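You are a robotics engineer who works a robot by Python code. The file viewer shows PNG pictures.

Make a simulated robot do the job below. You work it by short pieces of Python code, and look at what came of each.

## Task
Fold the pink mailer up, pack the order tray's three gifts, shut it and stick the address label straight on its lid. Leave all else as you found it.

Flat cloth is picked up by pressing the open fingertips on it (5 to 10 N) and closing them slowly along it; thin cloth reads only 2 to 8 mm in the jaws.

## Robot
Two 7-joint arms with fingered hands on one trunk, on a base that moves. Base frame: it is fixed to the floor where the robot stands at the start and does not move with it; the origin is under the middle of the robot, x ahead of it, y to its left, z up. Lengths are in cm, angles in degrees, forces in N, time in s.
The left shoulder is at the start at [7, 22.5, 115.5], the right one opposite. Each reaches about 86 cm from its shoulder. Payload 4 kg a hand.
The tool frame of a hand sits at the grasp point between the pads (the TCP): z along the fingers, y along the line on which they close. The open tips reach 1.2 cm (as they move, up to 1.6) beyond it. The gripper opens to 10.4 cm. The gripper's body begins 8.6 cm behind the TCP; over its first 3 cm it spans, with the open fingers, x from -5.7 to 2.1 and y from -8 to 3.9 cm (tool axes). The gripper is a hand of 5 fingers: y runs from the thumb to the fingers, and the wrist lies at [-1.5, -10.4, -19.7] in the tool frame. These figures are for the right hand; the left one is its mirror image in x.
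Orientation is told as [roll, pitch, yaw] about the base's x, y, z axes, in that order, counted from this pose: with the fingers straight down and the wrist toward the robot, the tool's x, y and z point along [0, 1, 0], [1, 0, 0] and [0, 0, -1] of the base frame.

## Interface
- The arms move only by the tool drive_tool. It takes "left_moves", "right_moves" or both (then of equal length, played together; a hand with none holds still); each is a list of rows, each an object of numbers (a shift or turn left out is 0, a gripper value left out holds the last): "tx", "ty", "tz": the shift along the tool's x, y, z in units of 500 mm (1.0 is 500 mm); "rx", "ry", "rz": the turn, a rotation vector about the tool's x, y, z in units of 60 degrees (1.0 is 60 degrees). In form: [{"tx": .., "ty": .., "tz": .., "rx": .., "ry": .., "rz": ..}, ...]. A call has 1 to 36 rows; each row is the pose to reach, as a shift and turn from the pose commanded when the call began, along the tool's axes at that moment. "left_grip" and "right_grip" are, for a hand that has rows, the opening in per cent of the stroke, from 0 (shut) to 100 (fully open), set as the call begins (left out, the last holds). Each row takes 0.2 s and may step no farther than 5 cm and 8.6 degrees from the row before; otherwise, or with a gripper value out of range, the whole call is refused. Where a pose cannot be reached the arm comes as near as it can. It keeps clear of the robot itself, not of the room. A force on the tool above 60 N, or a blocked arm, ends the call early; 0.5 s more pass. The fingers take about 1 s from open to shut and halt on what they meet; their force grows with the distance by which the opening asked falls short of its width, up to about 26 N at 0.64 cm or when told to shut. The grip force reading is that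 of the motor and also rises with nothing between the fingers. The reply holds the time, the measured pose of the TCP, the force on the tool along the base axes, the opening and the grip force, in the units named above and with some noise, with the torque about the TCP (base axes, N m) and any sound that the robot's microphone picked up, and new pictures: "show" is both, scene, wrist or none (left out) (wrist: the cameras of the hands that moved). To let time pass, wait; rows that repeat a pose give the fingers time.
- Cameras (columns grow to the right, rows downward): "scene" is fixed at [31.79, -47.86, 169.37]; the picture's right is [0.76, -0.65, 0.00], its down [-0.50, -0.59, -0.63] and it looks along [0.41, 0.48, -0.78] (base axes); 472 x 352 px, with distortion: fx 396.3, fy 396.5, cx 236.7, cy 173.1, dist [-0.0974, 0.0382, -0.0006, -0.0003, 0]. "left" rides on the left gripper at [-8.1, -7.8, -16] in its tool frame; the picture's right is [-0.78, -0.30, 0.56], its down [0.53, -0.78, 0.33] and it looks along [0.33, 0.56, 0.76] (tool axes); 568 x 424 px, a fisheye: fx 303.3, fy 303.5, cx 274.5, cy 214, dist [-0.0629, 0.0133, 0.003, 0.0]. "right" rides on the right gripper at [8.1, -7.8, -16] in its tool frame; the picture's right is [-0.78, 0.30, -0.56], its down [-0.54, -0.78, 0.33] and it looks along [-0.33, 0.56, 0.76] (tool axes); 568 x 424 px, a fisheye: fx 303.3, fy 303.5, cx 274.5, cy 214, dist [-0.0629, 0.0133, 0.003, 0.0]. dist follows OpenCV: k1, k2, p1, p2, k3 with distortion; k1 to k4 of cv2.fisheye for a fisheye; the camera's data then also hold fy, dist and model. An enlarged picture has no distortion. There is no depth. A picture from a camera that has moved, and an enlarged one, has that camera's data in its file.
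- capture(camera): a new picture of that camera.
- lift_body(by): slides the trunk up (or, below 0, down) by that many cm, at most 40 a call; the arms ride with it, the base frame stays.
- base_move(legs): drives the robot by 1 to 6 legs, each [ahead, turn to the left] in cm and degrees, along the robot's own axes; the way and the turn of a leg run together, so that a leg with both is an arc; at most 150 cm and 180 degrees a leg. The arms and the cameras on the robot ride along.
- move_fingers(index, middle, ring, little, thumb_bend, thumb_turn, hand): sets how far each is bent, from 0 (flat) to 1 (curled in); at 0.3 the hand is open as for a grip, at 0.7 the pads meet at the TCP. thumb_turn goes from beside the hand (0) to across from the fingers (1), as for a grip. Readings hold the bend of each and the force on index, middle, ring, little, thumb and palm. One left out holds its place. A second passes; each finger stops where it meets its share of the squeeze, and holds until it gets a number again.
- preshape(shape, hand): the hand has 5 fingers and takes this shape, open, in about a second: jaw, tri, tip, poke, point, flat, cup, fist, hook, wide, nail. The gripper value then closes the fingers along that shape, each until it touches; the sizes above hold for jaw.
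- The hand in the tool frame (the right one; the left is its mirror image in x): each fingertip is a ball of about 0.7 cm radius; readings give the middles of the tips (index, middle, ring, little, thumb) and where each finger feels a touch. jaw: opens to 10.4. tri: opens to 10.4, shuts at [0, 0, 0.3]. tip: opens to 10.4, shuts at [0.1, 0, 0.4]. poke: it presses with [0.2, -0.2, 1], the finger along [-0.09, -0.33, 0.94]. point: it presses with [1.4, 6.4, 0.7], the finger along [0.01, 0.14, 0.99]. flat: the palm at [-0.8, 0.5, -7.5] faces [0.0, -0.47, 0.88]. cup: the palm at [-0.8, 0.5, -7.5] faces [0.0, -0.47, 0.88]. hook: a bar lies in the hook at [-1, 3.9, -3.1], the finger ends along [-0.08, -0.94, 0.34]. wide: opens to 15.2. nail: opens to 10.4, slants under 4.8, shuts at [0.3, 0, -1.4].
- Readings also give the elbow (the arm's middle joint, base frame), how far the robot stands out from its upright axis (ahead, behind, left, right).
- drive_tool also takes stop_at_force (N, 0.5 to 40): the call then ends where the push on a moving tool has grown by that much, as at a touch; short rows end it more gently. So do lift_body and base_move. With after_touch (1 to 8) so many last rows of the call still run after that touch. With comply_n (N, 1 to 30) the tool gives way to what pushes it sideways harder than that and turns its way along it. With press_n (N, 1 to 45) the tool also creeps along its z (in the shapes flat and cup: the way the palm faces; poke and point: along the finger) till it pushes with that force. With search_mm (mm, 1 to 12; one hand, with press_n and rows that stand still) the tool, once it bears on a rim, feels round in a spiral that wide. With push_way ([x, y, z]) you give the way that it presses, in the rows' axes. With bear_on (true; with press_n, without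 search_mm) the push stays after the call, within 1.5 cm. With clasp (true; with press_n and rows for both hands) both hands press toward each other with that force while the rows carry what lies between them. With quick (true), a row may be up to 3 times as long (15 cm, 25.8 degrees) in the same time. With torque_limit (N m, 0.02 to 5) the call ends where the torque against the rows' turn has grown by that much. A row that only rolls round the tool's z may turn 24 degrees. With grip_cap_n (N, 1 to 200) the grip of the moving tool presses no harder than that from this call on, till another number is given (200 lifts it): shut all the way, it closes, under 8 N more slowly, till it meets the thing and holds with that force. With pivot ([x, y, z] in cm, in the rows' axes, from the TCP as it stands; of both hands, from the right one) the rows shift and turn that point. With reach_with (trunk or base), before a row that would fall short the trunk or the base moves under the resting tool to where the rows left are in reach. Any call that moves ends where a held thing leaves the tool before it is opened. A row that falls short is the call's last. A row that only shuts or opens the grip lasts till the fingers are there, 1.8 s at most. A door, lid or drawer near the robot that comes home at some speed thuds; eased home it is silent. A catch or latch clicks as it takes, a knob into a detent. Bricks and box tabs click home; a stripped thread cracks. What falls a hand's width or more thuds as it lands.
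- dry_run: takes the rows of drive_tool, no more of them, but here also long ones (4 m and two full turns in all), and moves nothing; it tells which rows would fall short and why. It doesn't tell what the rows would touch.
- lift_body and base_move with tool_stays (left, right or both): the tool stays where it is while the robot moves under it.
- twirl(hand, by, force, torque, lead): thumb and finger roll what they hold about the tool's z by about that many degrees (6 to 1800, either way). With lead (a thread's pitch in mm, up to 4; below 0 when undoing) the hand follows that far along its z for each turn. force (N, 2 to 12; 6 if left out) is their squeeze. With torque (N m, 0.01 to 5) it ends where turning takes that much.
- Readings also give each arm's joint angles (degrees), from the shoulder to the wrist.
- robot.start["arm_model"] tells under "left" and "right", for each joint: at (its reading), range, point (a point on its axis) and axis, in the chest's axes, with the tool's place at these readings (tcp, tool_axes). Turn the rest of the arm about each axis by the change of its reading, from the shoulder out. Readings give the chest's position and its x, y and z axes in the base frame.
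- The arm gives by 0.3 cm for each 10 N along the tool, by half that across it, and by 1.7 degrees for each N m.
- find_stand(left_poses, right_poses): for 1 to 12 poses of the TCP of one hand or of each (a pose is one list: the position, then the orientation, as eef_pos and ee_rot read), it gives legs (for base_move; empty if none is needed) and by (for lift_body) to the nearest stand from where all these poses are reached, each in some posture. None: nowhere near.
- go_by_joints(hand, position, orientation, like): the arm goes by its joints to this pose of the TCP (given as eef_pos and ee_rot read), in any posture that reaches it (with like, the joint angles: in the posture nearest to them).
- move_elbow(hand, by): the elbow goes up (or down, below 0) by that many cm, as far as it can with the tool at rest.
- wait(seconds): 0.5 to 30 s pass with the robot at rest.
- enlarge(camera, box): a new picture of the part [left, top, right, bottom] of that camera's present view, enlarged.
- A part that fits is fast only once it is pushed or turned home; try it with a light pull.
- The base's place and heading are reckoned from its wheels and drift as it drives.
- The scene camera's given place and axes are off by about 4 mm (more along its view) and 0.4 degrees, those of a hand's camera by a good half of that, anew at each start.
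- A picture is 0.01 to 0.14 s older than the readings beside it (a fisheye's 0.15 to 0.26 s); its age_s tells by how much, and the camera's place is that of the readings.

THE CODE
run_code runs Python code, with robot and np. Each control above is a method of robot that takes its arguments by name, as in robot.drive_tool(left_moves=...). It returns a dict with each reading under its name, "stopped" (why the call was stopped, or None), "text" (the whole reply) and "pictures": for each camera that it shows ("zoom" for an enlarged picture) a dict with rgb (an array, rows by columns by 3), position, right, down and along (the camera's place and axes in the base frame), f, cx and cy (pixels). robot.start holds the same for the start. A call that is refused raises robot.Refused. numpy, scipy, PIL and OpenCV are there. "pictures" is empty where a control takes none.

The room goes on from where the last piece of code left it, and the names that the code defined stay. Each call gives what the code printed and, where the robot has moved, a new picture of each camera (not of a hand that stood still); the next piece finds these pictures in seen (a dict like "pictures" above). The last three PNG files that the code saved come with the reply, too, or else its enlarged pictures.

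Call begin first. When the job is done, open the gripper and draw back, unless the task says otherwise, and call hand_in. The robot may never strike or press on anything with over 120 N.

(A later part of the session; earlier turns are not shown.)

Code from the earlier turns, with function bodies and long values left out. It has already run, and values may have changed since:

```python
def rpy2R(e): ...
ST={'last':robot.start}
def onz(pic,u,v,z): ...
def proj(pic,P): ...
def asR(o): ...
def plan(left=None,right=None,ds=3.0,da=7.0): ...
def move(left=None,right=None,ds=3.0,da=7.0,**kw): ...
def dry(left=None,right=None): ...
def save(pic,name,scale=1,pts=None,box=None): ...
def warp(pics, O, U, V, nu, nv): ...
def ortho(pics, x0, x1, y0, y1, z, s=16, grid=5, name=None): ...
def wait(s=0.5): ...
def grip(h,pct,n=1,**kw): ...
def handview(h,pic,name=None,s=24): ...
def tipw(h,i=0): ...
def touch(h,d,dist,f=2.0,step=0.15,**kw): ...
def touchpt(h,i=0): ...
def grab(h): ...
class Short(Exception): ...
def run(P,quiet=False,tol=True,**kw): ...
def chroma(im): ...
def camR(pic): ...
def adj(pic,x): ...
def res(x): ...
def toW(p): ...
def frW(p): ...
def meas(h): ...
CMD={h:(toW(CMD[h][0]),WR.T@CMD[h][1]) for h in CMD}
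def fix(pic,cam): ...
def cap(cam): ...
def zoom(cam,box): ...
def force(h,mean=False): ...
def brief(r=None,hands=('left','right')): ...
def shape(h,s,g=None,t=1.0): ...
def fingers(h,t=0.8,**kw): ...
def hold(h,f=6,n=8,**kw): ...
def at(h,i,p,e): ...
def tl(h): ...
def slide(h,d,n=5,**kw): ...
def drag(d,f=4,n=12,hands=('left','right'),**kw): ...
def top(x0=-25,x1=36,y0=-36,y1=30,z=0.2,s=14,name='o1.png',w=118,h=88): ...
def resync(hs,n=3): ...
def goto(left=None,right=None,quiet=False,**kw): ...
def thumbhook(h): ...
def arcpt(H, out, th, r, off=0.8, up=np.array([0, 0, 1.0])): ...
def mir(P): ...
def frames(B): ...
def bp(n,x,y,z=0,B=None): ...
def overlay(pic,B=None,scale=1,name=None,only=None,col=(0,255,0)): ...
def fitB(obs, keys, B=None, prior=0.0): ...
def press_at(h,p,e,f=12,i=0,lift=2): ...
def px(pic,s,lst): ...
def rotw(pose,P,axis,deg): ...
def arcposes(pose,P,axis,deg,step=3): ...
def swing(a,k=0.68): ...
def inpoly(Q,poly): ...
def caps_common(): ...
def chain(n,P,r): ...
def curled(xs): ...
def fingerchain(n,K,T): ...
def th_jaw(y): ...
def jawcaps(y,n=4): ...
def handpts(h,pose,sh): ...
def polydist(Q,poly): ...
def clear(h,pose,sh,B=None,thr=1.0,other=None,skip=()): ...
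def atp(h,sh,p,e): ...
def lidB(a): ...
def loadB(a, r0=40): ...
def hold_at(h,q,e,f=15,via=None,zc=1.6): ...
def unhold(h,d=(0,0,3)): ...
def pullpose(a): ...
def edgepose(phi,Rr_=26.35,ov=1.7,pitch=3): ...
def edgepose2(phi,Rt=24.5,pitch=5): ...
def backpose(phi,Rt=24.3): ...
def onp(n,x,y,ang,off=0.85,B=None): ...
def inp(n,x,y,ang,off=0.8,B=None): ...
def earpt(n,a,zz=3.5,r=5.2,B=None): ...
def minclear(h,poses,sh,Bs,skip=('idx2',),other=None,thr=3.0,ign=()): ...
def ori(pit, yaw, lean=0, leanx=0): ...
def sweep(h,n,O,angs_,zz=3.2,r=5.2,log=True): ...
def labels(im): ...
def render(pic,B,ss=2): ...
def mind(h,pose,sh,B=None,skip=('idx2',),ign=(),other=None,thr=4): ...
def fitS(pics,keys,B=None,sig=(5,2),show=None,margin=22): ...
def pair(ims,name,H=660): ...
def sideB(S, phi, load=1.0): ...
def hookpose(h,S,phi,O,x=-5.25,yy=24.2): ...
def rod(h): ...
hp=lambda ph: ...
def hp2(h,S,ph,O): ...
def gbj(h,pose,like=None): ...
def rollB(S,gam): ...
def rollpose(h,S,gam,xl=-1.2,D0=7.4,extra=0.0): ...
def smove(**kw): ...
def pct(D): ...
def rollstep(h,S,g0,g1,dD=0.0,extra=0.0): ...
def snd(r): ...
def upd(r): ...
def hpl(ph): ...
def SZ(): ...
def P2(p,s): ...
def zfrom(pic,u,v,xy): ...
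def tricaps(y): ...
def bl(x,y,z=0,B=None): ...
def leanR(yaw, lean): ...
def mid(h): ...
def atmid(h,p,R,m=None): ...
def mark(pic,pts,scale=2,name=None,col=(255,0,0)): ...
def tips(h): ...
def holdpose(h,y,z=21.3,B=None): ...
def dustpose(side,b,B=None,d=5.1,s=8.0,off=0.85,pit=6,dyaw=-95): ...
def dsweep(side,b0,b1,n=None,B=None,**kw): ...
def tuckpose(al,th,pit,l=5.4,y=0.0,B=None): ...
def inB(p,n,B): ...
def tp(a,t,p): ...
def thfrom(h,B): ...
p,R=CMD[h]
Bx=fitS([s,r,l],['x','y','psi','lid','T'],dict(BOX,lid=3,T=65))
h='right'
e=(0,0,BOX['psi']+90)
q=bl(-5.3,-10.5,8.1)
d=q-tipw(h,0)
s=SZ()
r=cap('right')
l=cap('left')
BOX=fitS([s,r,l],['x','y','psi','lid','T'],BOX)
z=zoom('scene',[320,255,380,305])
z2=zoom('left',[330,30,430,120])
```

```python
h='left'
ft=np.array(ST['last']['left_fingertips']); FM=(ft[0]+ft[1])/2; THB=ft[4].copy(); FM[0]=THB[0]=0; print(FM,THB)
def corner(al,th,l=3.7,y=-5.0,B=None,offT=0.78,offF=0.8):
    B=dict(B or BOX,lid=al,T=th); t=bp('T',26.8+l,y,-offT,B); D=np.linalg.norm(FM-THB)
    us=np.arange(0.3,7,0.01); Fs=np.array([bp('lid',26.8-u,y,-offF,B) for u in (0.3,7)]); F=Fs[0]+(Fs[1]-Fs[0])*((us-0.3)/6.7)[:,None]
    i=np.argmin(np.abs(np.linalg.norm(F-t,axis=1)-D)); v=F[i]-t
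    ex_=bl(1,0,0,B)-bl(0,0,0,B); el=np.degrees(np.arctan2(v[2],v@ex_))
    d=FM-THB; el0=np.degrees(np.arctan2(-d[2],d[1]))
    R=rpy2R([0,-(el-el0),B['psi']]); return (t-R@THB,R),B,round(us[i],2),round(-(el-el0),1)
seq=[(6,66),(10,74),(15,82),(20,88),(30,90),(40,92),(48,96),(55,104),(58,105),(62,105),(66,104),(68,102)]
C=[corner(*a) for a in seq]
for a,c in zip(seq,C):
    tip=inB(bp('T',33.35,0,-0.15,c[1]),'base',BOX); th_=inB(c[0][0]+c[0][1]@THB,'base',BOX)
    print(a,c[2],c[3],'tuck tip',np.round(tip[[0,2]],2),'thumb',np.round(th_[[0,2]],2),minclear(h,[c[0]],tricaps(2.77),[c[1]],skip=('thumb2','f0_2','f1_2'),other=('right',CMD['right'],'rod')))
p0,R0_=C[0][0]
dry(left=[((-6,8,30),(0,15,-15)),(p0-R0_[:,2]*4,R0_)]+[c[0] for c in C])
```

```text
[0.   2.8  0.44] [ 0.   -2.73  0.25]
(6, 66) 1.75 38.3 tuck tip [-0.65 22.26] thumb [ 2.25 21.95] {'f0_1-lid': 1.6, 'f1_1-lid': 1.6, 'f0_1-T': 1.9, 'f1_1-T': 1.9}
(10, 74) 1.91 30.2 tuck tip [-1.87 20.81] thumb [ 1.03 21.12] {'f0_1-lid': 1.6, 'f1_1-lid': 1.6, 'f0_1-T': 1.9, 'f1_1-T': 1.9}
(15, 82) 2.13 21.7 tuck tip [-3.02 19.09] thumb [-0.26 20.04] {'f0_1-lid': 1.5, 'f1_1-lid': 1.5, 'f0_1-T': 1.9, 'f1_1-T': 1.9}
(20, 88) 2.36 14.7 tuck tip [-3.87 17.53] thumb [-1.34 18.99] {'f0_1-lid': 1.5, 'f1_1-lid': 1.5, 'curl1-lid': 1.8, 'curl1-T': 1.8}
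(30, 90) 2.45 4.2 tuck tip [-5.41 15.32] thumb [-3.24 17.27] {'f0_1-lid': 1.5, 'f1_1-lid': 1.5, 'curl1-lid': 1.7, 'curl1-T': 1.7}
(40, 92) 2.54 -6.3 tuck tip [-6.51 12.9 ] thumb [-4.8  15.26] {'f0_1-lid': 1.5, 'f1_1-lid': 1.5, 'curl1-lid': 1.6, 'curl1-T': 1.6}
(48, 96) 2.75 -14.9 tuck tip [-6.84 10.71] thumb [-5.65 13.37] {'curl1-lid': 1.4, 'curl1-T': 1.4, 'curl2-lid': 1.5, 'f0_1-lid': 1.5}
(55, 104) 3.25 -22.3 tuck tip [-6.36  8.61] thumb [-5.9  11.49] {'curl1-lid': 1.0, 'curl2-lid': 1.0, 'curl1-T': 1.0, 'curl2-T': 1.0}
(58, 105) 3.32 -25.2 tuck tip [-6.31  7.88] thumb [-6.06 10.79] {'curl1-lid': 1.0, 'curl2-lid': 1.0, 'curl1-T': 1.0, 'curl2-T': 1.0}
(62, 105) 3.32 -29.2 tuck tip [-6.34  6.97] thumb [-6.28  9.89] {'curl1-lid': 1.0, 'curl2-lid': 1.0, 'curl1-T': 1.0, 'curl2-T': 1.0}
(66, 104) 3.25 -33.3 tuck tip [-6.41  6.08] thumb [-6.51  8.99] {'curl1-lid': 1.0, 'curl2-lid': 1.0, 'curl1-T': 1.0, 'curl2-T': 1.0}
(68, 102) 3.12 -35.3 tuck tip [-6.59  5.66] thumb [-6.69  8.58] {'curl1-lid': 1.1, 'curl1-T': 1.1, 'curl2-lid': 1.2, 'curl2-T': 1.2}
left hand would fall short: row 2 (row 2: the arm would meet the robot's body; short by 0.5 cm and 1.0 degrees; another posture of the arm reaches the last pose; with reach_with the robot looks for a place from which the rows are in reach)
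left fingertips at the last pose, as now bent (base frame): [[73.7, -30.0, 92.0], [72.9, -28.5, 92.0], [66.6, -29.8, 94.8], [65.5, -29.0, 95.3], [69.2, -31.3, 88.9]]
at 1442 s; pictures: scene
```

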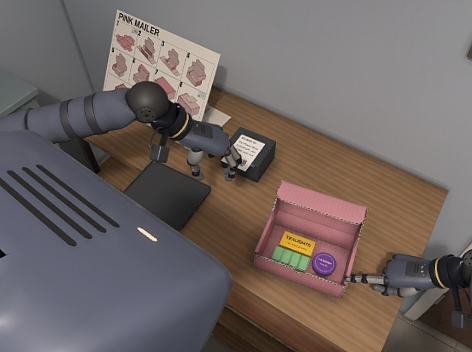

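```python
h='left'
YC=-4.3
seq=[(12,82),(16,85),(20,88),(30,90),(40,92),(48,96),(55,104),(58,105),(62,105),(66,104),(68,102)]
C=[corner(*a,y=YC) for a in seq]
c0=corner(5,88,y=YC)[0]; up=bp('lid',26.8,0,0,dict(BOX,lid=5))-bp('lid',25.8,0,0,dict(BOX,lid=5))
ap=[((-6,10,28),(0,10,-20)),((-3,0,27),(0,20,5)),(c0[0]+up*5.0,c0[1]),(c0[0]+up*1.6,c0[1])]
P=plan(ap,None,1.5,7)['left']
print(minclear(h,P,tricaps(2.77),[BOX]*len(P),skip=(),other=('right',CMD['right'],'rod')))
dry(left=ap+[c[0] for c in C])
```

```text
{'thumb2-T': 0.2, 'f0_2-lid': 0.3, 'f1_2-lid': 0.3, 'f0_2-T': 0.4}
every row is in reach
left fingertips at the last pose, as now bent (base frame): [[73.4, -29.4, 92.0], [72.6, -27.9, 92.0], [66.3, -29.2, 94.8], [65.2, -28.4, 95.3], [68.8, -30.7, 88.9]]
at 1442 s; pictures: scene
```

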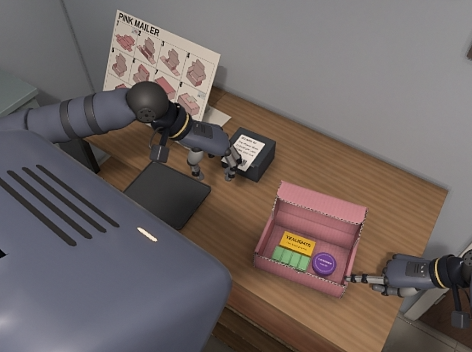

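```python
h='left'
move(left=ap[:3],quiet=True); resync([h],2); move(left=ap[2:],ds=1.0,quiet=True); wait(.5); print(tl(h))
def st(B):
    t=inB(tipw('left',4),'T',B); f=(inB(tipw('left',0),'lid',B)+inB(tipw('left',1),'lid',B))/2
    return f"thumb l={t[0]-26.8:.2f} off={-t[2]:.2f} | fingers u={26.8-f[0]:.2f} off={-f[2]:.2f}"
r=move(left=[c[0] for c in C[:4]],ds=0.5,da=3,stop_at_force=8,quiet=True); wait(.5); print(r['stopped'],tl(h),np.round(force('right',True),1))
s=SZ(); r=cap('right'); l=cap('left')
Bx=fitS([s,r,l],['x','y','psi','lid','T'],dict(BOX,lid=30,T=87)); print(st(Bx))
overlay(s,Bx,2,'s.png'); pair([overlay(r,Bx,2),overlay(l,Bx,2)],'p.png')
```

```text
left: F [ 0.2 -0.2 -0.1] ff [0.0, 0.0, 0.0, 0.0, 0.0, 0.0] touch [None, None, None, None, None]
None left: F [-0.   0.8  2.6] ff [0.0, 0.1, 0.0, 0.0, 2.2, 0.0] touch [None, None, None, None, [-4.43, -6.14, 17.08]] [ 1.  -2.2 12.1]
{'x': -2.28, 'y': -1.56, 'psi': 11.13, 'lid': 29.29, 'T': 83.22} cost 31.9
thumb l=3.88 off=0.57 | fingers u=2.11 off=0.82
at 1453 s; pictures: scene, left, s.png, p.png
```

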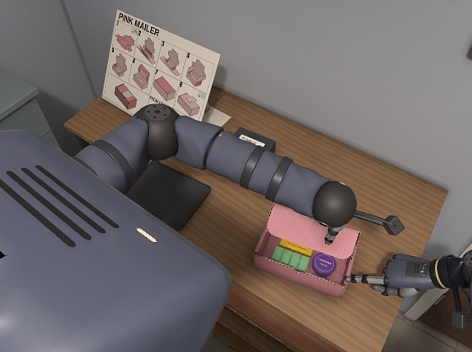

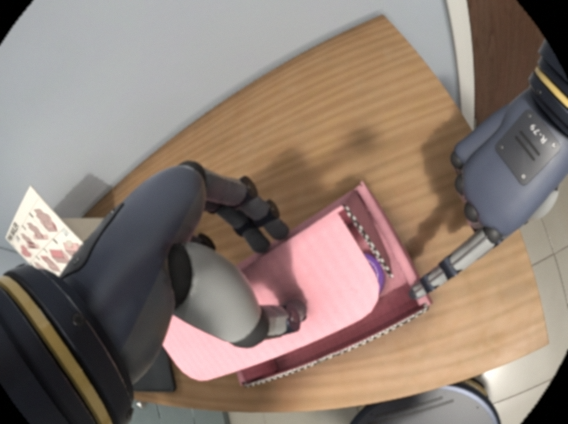

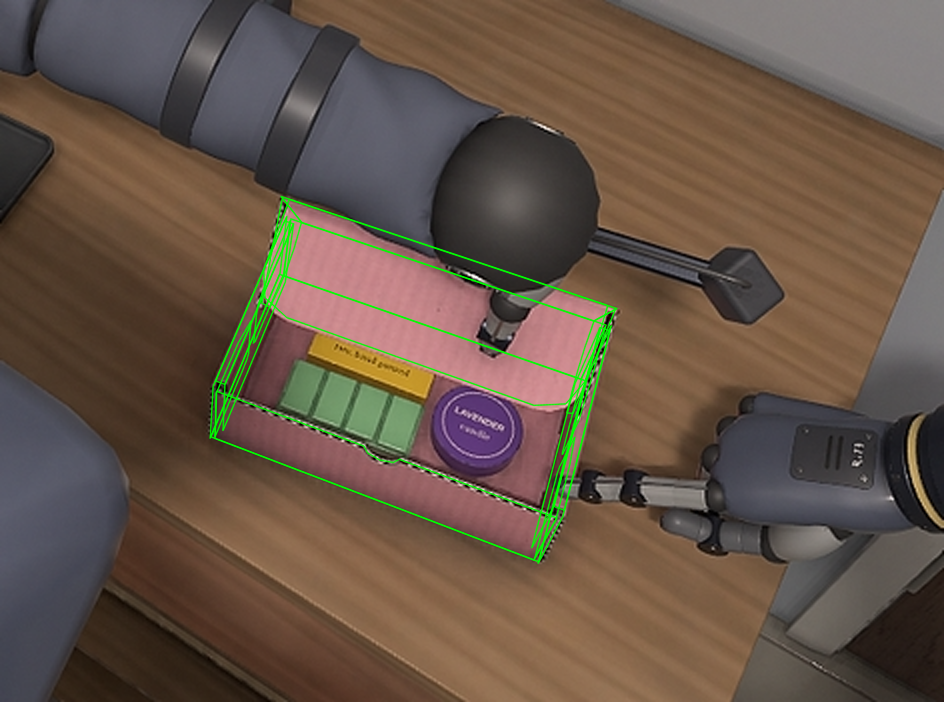

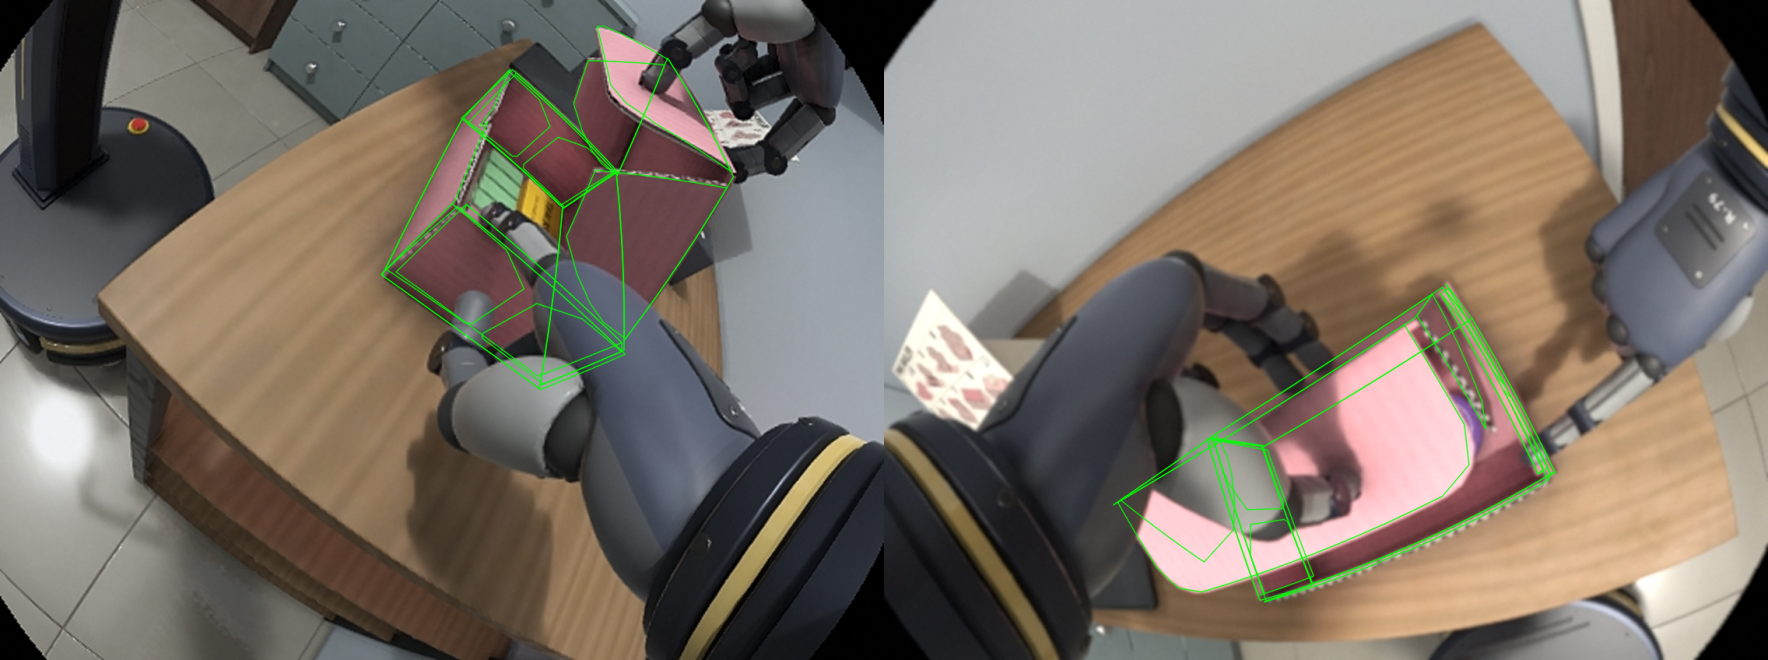

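```python
h='left'
r=move(left=[c[0] for c in C[4:6]],ds=0.5,da=3,stop_at_force=8,quiet=True); wait(.5); print(r['stopped'],tl(h),np.round(force('right',True),1))
r=move(left=[corner(54,105,y=YC)[0]],ds=0.3,da=3,stop_at_force=8,quiet=True); wait(.5); print(r['stopped'],tl(h),np.round(force('right',True),1))
s=SZ(); r=cap('right'); l=cap('left')
Bx=fitS([s,r,l],['x','y','psi','lid','T'],dict(BOX,lid=55,T=99)); print(st(Bx))
overlay(s,Bx,2,'s.png'); pair([overlay(r,Bx,2),overlay(l,Bx,2)],'p.png')
z=zoom('right',[270,30,430,190]); save(z,'z.png',2)
```

```text
None left: F [-1.1  0.2  2.7] ff [0.0, 0.3, 0.1, 0.0, 2.7, 0.0] touch [None, None, None, None, [-6.71, -6.54, 13.19]] [ 0.8 -2.1 12.5]
None left: F [-2.6 -0.5  2.3] ff [0.0, 0.1, 0.0, 0.1, 3.4, 0.0] touch [None, None, None, None, [-6.94, -6.49, 11.43]] [ 0.6 -2.1 11.7]
{'x': -2.25, 'y': -1.54, 'psi': 10.88, 'lid': 53.99, 'T': 99.14} cost 55.2
thumb l=3.89 off=0.67 | fingers u=3.13 off=0.77
at 1457 s; pictures: scene, left, s.png, p.png, z.png
```

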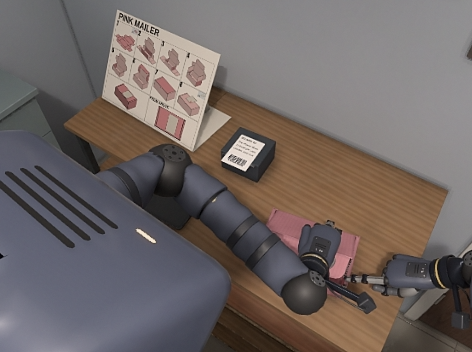

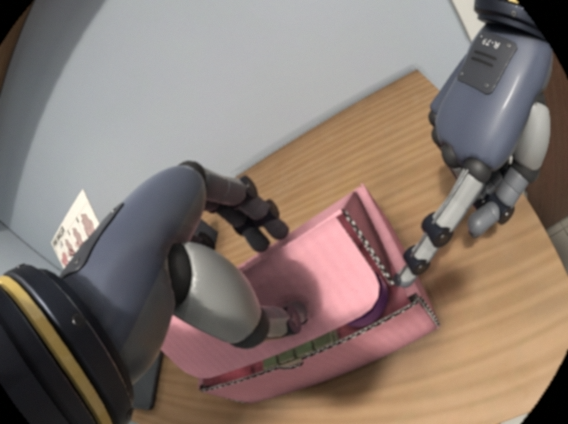

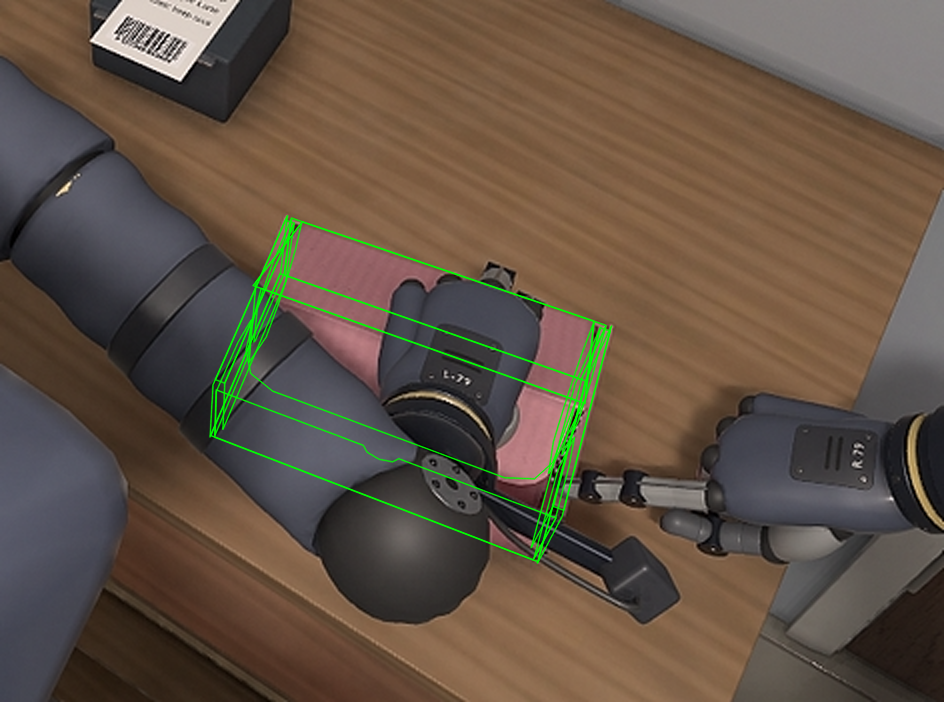

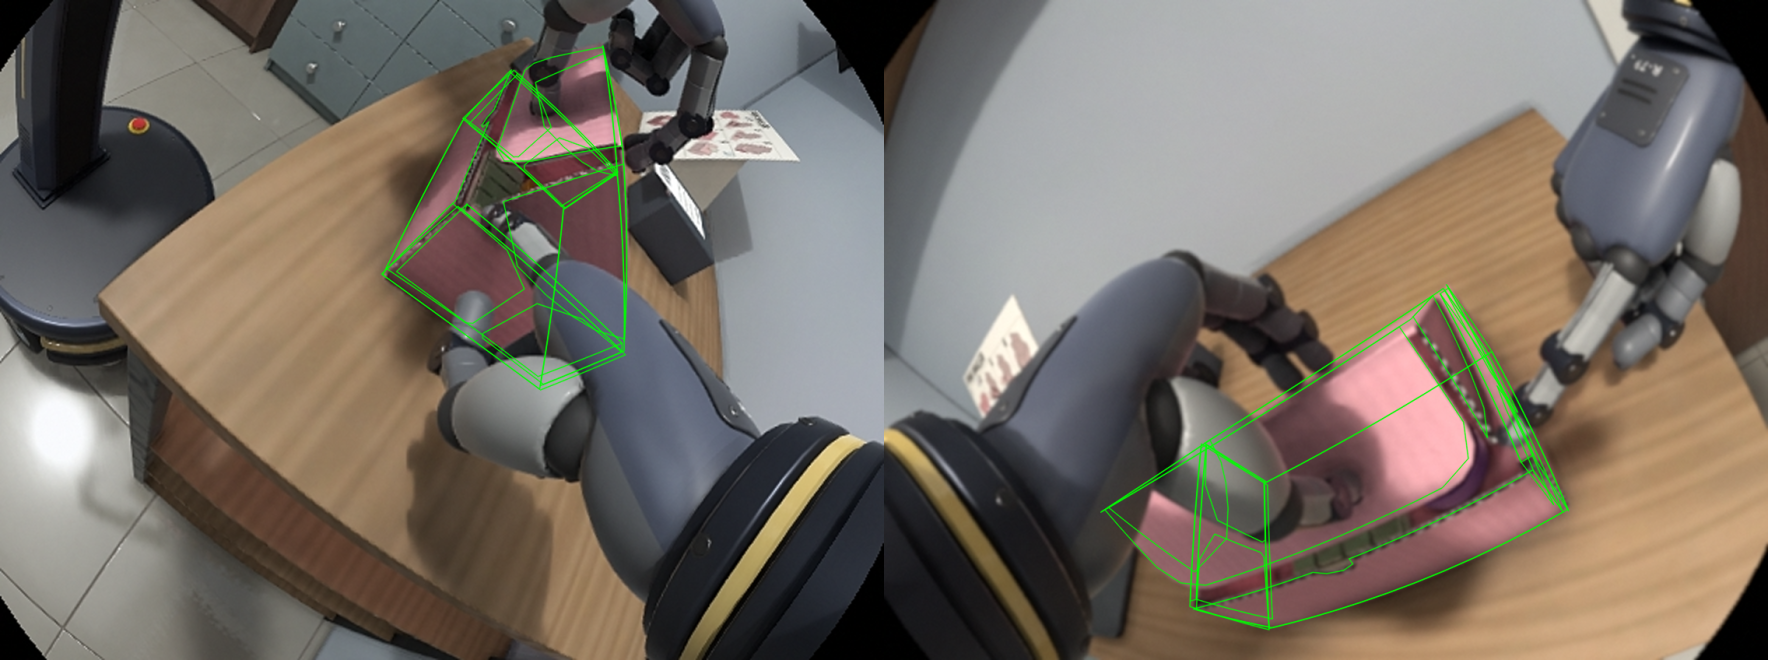

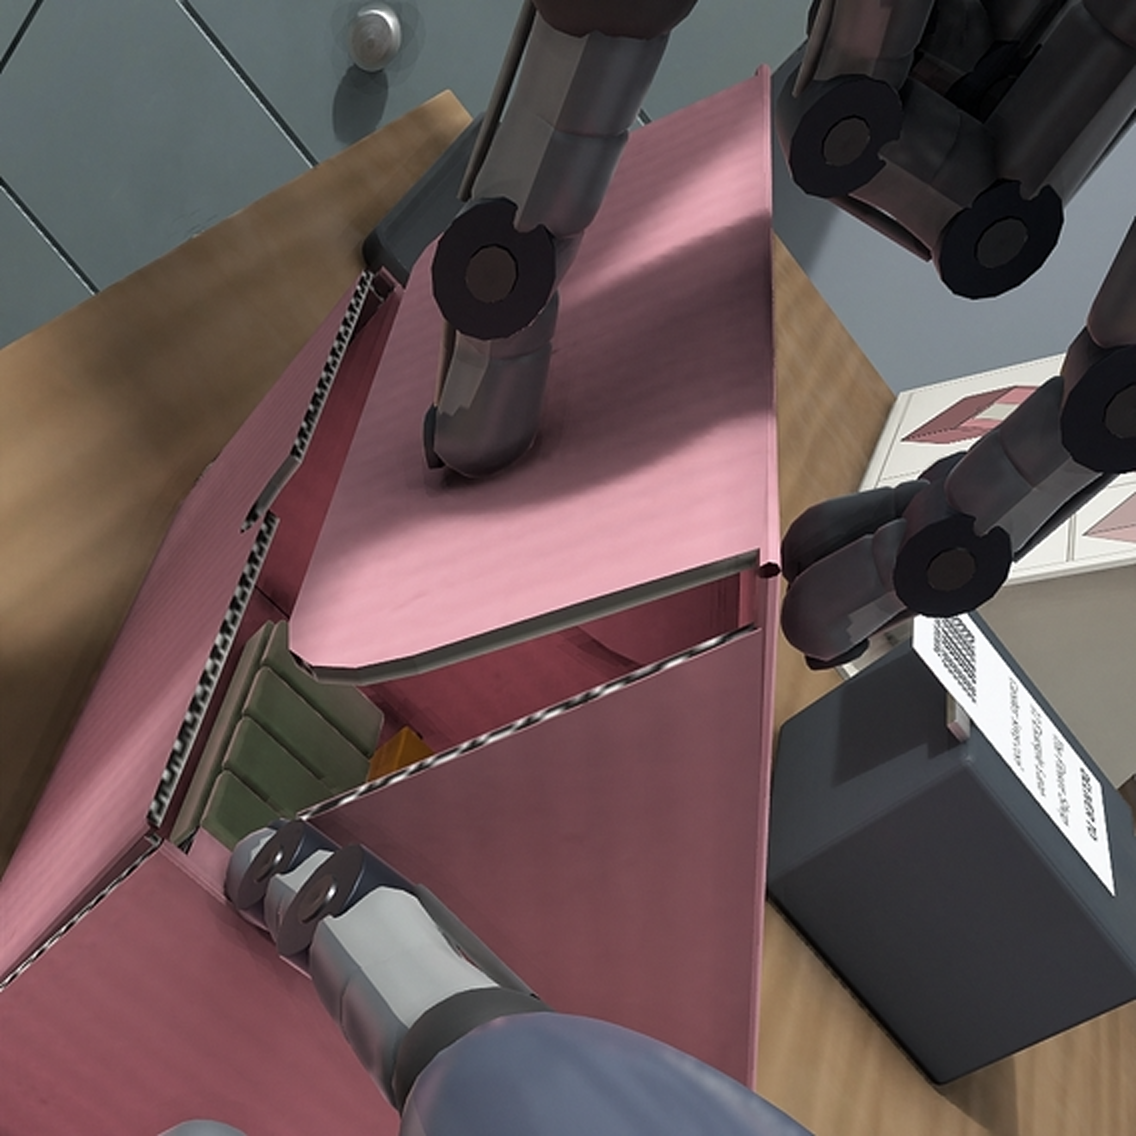

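```python
ZR=z; ZL=zoom('left',[190,270,450,420]); save(ZL,'zl.png',2)
def xzray(pic,u,v,B):
    p=np.array(pic['position']); q=np.array(onz(pic,u,v,7.0)); a=inB(p,'base',B); b=inB(q,'base',B); return a[[0,2]],(b-a)[[0,2]]
def xz(obs,B):
    A_=[];b_=[]
    for pic,u,v in obs:
        o,d=xzray(pic,u,v,B); n=np.array([-d[1],d[0]])/np.linalg.norm(d); A_.append(n); b_.append(n@o)
    x=np.linalg.lstsq(np.array(A_),np.array(b_),rcond=None)[0]; return np.round(x,2),np.round(np.array(A_)@x-b_,2)
for p in ((157,815),(365,275),(250,560),(310,440)): print('wall',np.round(inB(onz(ZR,*P2(p,2),7.25),'base',Bx),2))
for p in ((291,620),(340,440),(400,290)):
    o,d=xzray(ZR,*P2(p,2),Bx); print('tuck ray',[np.round(o+d*(zz-o[1])/d[1],2) for zz in (8.5,8.9)])
print(inB(ZR['position'],'base',Bx),inB(ZL['position'],'base',Bx))
```

```text
wall [ -6.79 -10.39   7.15]
wall [-6.9  10.18  7.15]
wall [-6.92 -2.98  7.15]
wall [-6.69  2.12  7.15]
tuck ray [array([-6.43,  8.5 ]), array([-6.62,  8.9 ])]
tuck ray [array([-6.7,  8.5]), array([-6.88,  8.9 ])]
tuck ray [array([-6.58,  8.5 ]), array([-6.77,  8.9 ])]
[-11.99 -28.81  20.15] [-16.33 -12.23  24.91]
at 1457 s; pictures: zl.png
```

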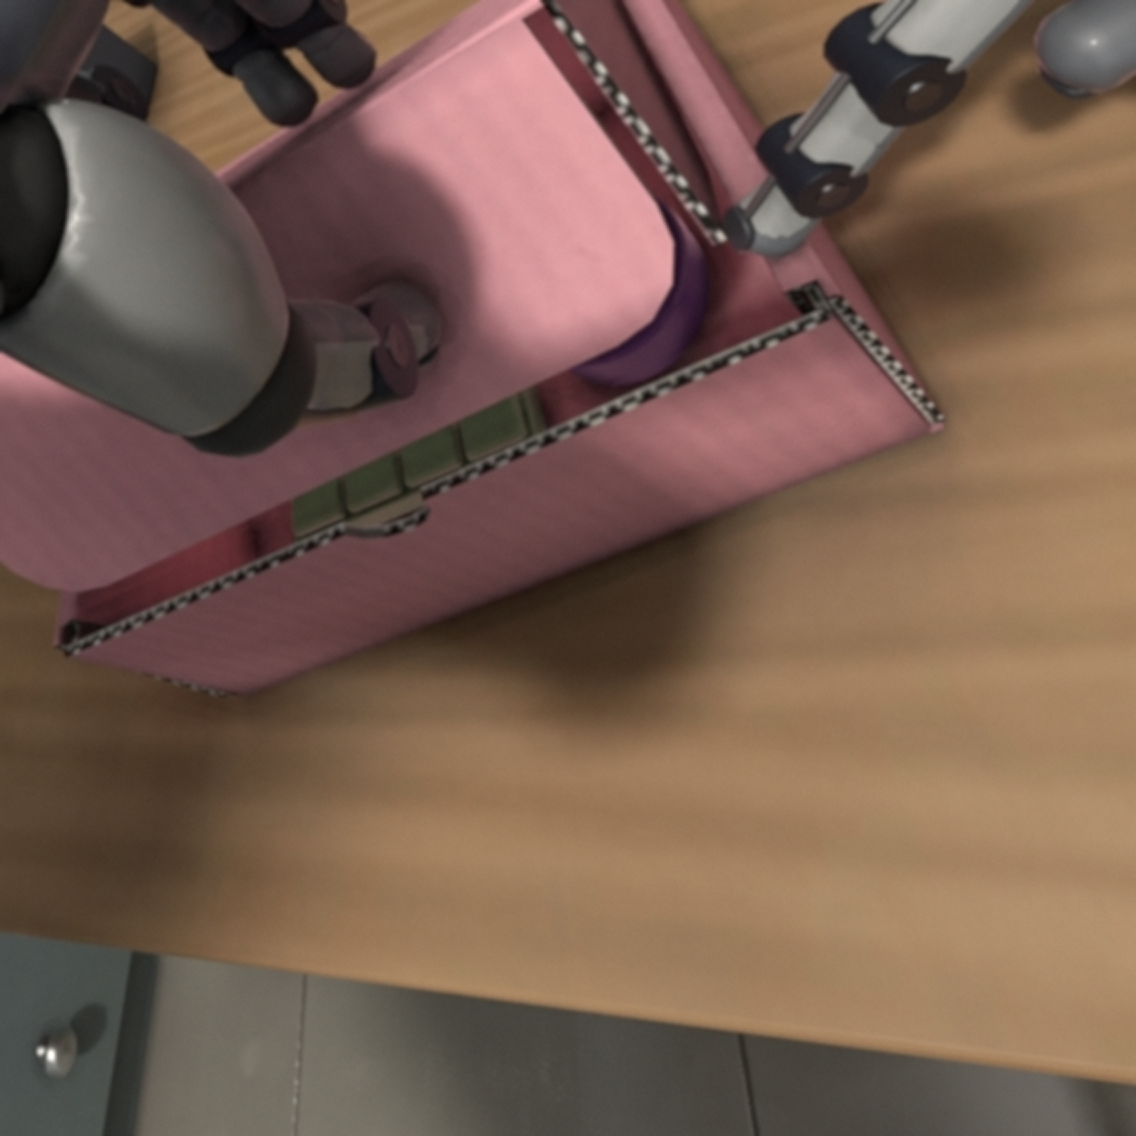

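```python
h='left'
r=move(left=[corner(56,109,y=YC)[0],corner(58.5,110,y=YC)[0]],ds=0.2,da=2,stop_at_force=4,quiet=True); wait(.5); print(r['stopped'],tl(h),np.round(force('right',True),1))
z=zoom('right',[270,30,430,190]); zl=zoom('left',[190,250,450,400]); pair([z['rgb'],zl['rgb']],'z.png')
print(np.round(inB(tipw('left',4),'base',Bx),2))
```

```text
!left off by 0.72 cm 0.7 deg
None left: F [-2.6 -0.5  2.1] ff [0.1, 0.0, 0.1, 0.0, 3.2, 0.0] touch [None, None, None, None, [-6.92, -6.57, 10.8]] [ 0.4 -1.9 12.1]
[-6.24 -4.03 11.  ]
at 1460 s; pictures: scene, left, z.png
```

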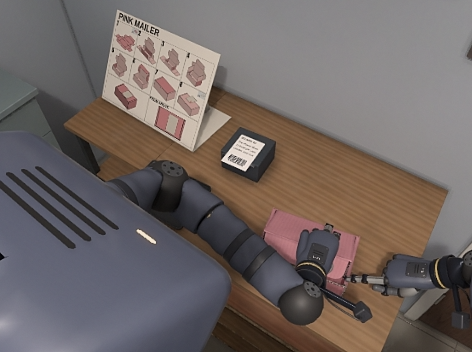

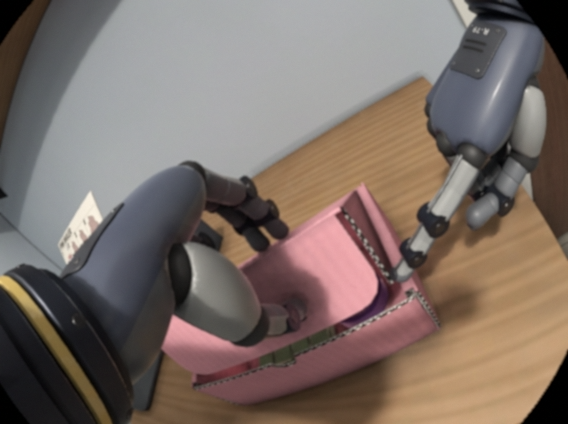

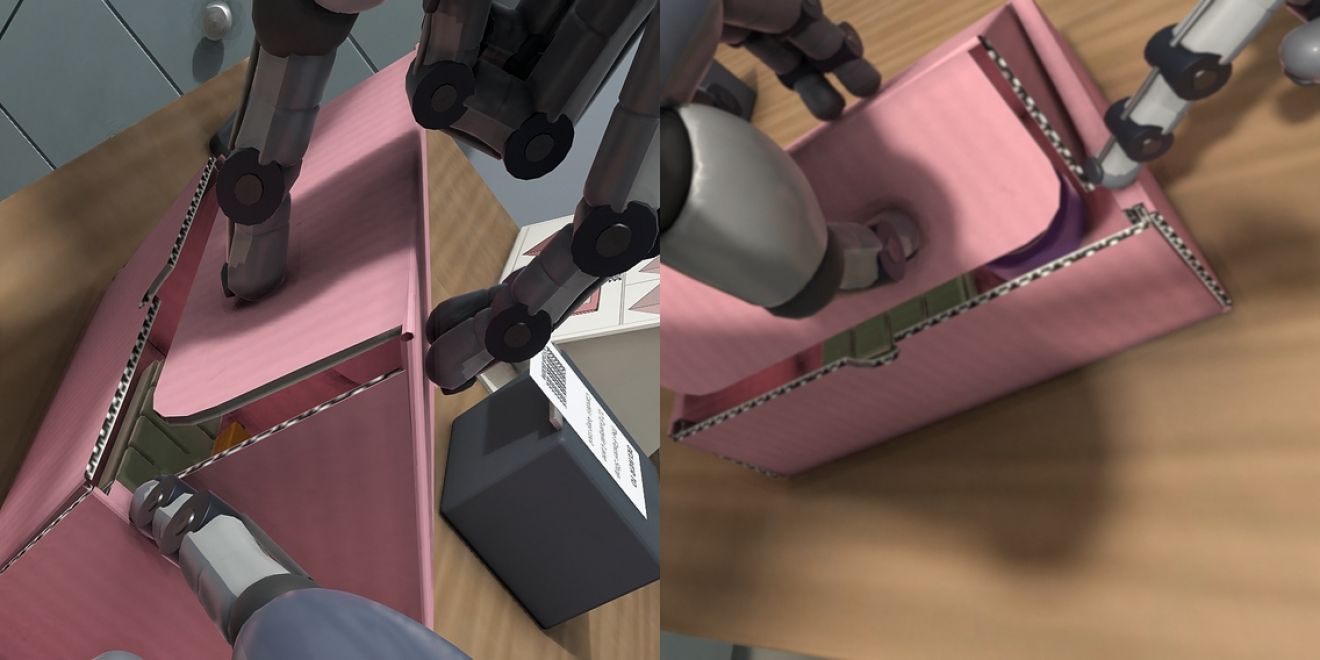

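```python
sc=660/568
def tuckstate(pic,crease,tip,B):
    best=None
    for al in np.arange(50,90,0.1):
        e=np.linalg.norm(np.array(proj(pic,bp('lid',26.8,-9.77,0,dict(B,lid=al)))).ravel()-crease)
        if best is None or e<best[0]: best=(e,al)
    al=best[1]; b2=None
    for th in np.arange(85,115,0.1):
        e=np.linalg.norm(np.array(proj(pic,bp('T',33.35,-7.1,-0.15,dict(B,lid=al,T=th)))).ravel()-tip)
        if b2 is None or e<b2[0]: b2=(e,th)
    Bq=dict(B,lid=al,T=b2[1]); print('lid',round(al,1),'T',round(b2[1],1),'err px',round(best[0],1),round(b2[0],1),'tip',np.round(inB(bp('T',33.35,0,-0.15,Bq),'base',B),2)); return Bq
tuckstate(ZR,np.array(P2((769,570),2)),np.array(P2((290,645),2)),Bx)
Bq=tuckstate(z,np.array(P2((408,337),sc)),np.array(P2((153,405),sc)),Bx)
overlay(z,Bq,2,'z.png',only=('T','F','lid'))
print(meas('left')[0],CMD['left'][0])
```

```text
lid 54.2 T 103.8 err px 3.3 3.7 tip [-6.36 -0.    8.8 ]
lid 57.3 T 107.5 err px 2.7 5.6 tip [-6.03  0.    7.95]
[-5.12 -6.2  12.46] [-4.6  -6.41 12.02]
at 1460 s; pictures: z.png
```

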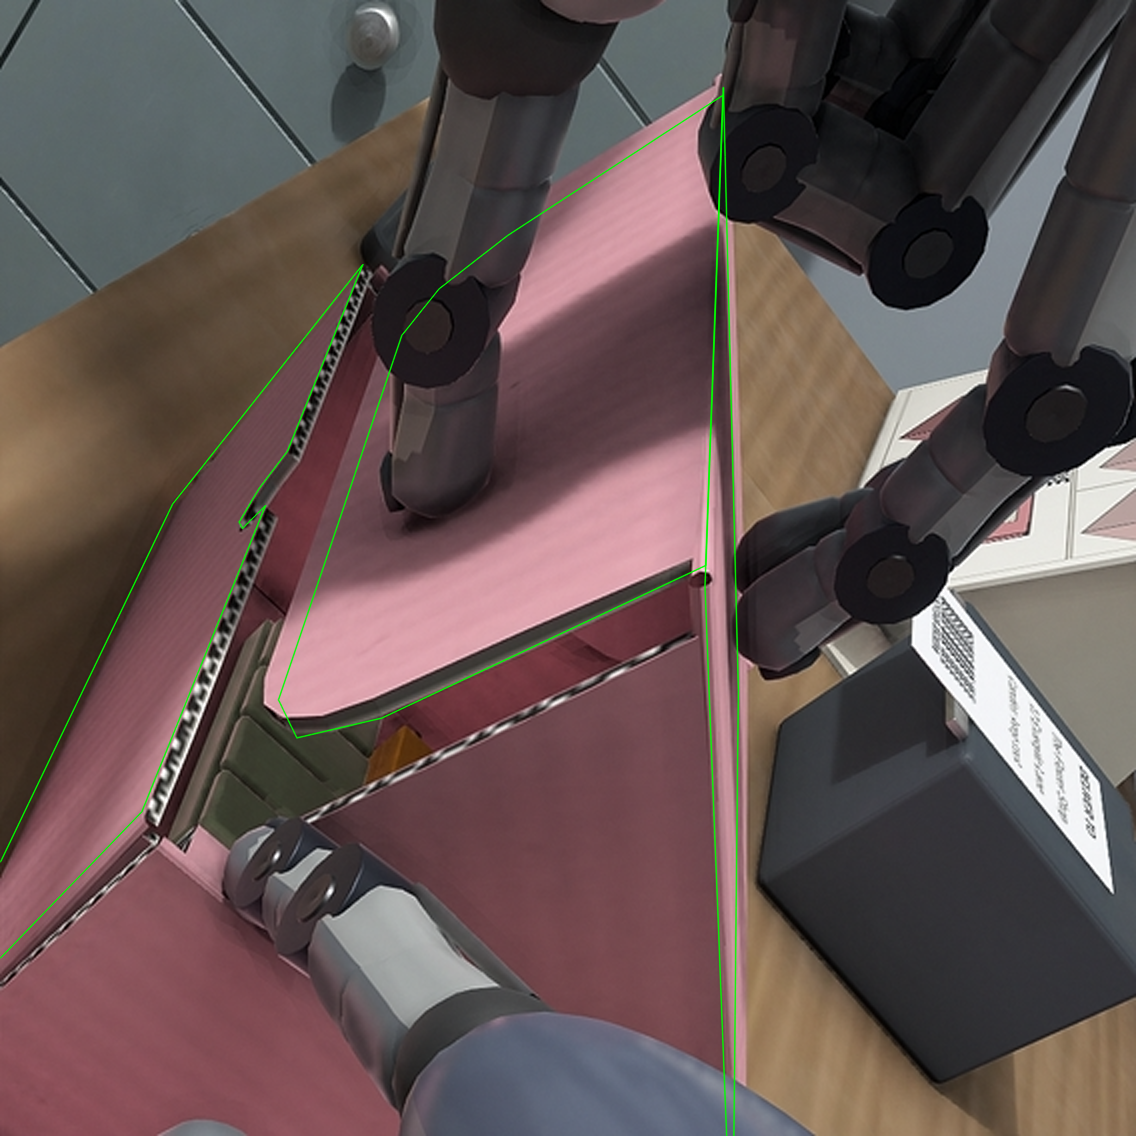

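```python
h='left'
r=move(left=[corner(61,109.5,y=YC)[0],corner(64,109,y=YC)[0]],ds=0.2,da=2,stop_at_force=2.5,quiet=True); wait(.5); print(r['stopped'],tl(h),np.round(force('right',True),1))
z=zoom('right',[270,30,430,190]); zl=zoom('left',[190,250,450,400]); pair([z['rgb'],zl['rgb']],'z.png')
print(np.round(inB(tipw('left',4),'base',Bx),2))
```

```text
None left: F [-2.6  0.2  1.7] ff [0.0, 0.0, 0.1, 0.0, 3.2, 0.0] touch [None, None, None, None, [-7.2, -6.75, 9.65]] [ 0.8 -2.2 11.6]
[-6.4  -4.2   9.69]
at 1462 s; pictures: scene, left, z.png
```

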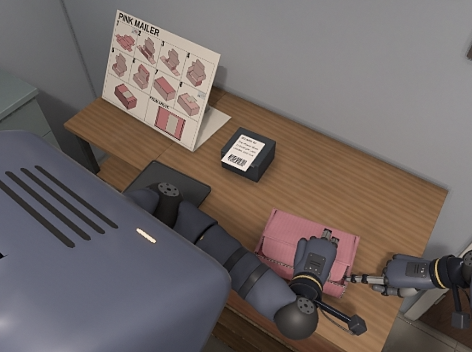

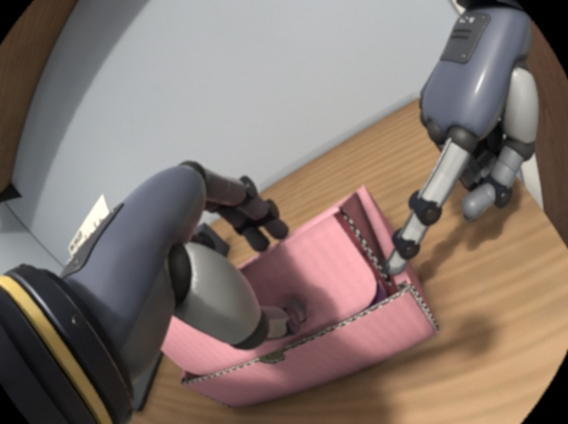

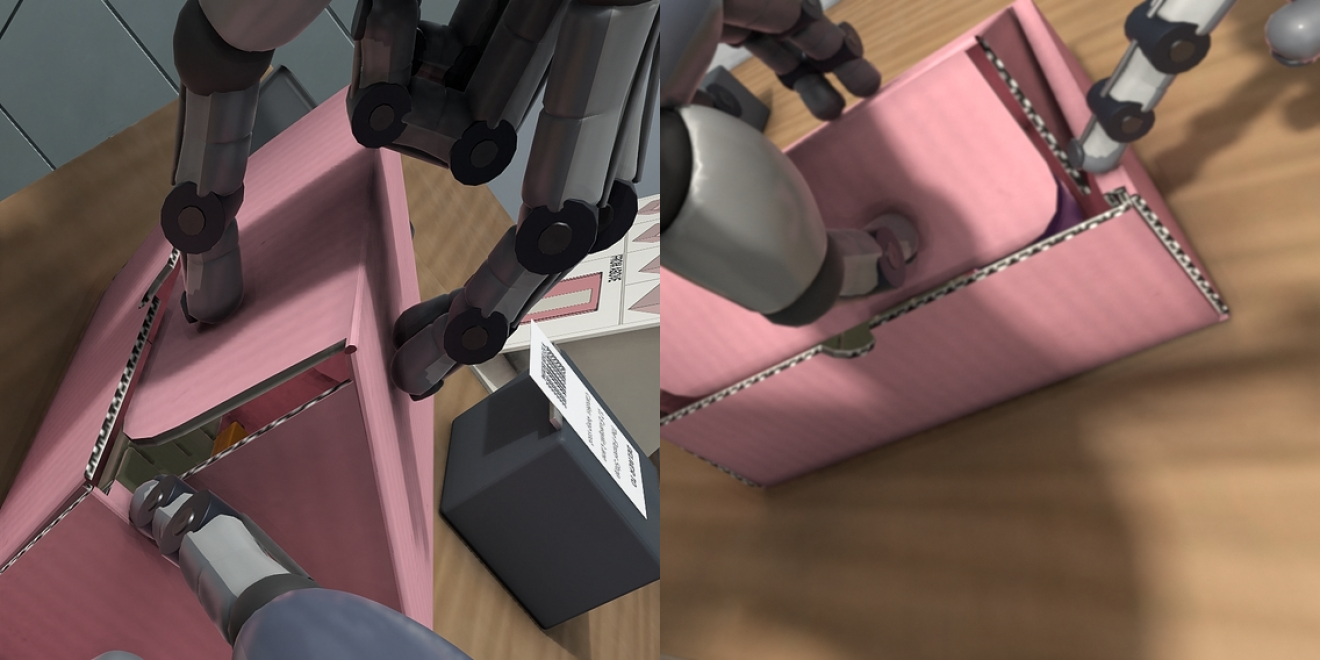

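```python
h='left'
r=move(left=[corner(67,108,y=YC)[0],corner(69.5,106,y=YC)[0]],ds=0.2,da=2,stop_at_force=3,quiet=True); wait(.5); print(r['stopped'],tl(h),np.round(force('right',True),1))
print(np.round(inB(tipw('left',4),'base',Bx),2))
z=zoom('right',[270,30,430,190]); zl=zoom('left',[190,250,450,400]); pair([z['rgb'],zl['rgb']],'z.png')
```

```text
None left: F [-2.2  0.5  1.5] ff [0.0, 0.1, 0.0, 0.1, 2.1, 0.1] touch [None, None, None, None, [-7.32, -6.83, 8.47]] [ 0.3 -2.1 11.9]
[-6.66 -4.28  8.4 ]
at 1464 s; pictures: scene, left, z.png
```

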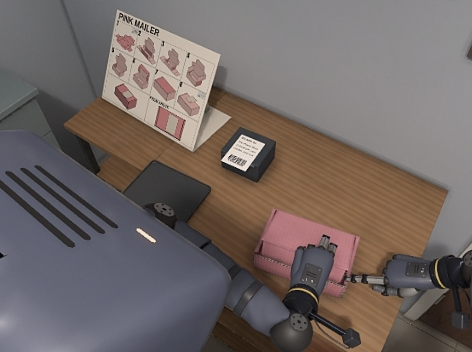

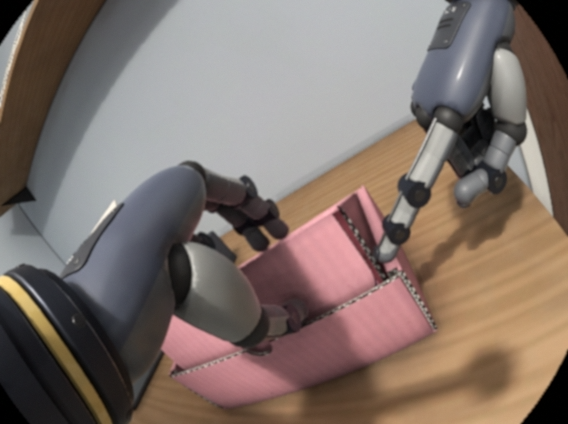

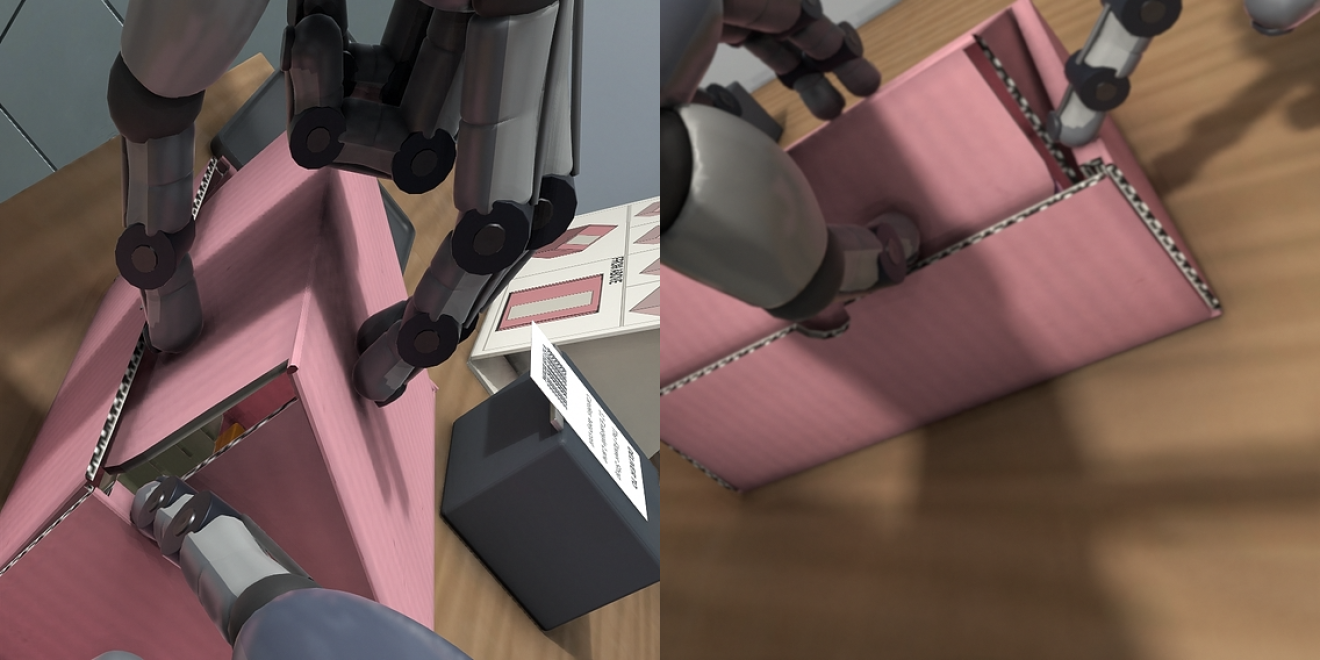

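```python
h='left'
BOX.update(x=Bx['x'],y=Bx['y'],psi=Bx['psi'])
def fpose(al,pit,u=3.4,y=YC,off=0.8):
    R=rpy2R([0,pit,BOX['psi']]); return (bp('lid',26.8-u,y,-off,dict(BOX,lid=al))-R@FM,R)
print(CMD[h][0],fpose(69.5,-36.8)[0])
r=move(left=[fpose(71,-28),fpose(73,-15),fpose(78,0)],ds=0.3,da=2.5,stop_at_force=6,quiet=True); wait(.5); print(r['stopped'],tl(h),np.round(force('right',True),1))
z=zoom('right',[270,30,430,190]); zl=cap('left'); s=SZ(); pair([z['rgb'],zl['rgb']],'z.png'); save(s,'s.png',2)
```

```text
[-5.58 -6.6  10.07] [-5.78 -6.6  10.06]
None left: F [0.2 0.1 2.2] ff [0.0, 1.9, 0.0, 0.0, 0.0, 0.0] touch [None, [-4.59, -5.21, 9.79], None, None, None] [ 0.8 -1.8 11.9]
at 1468 s; pictures: scene, left, z.png, s.png
```

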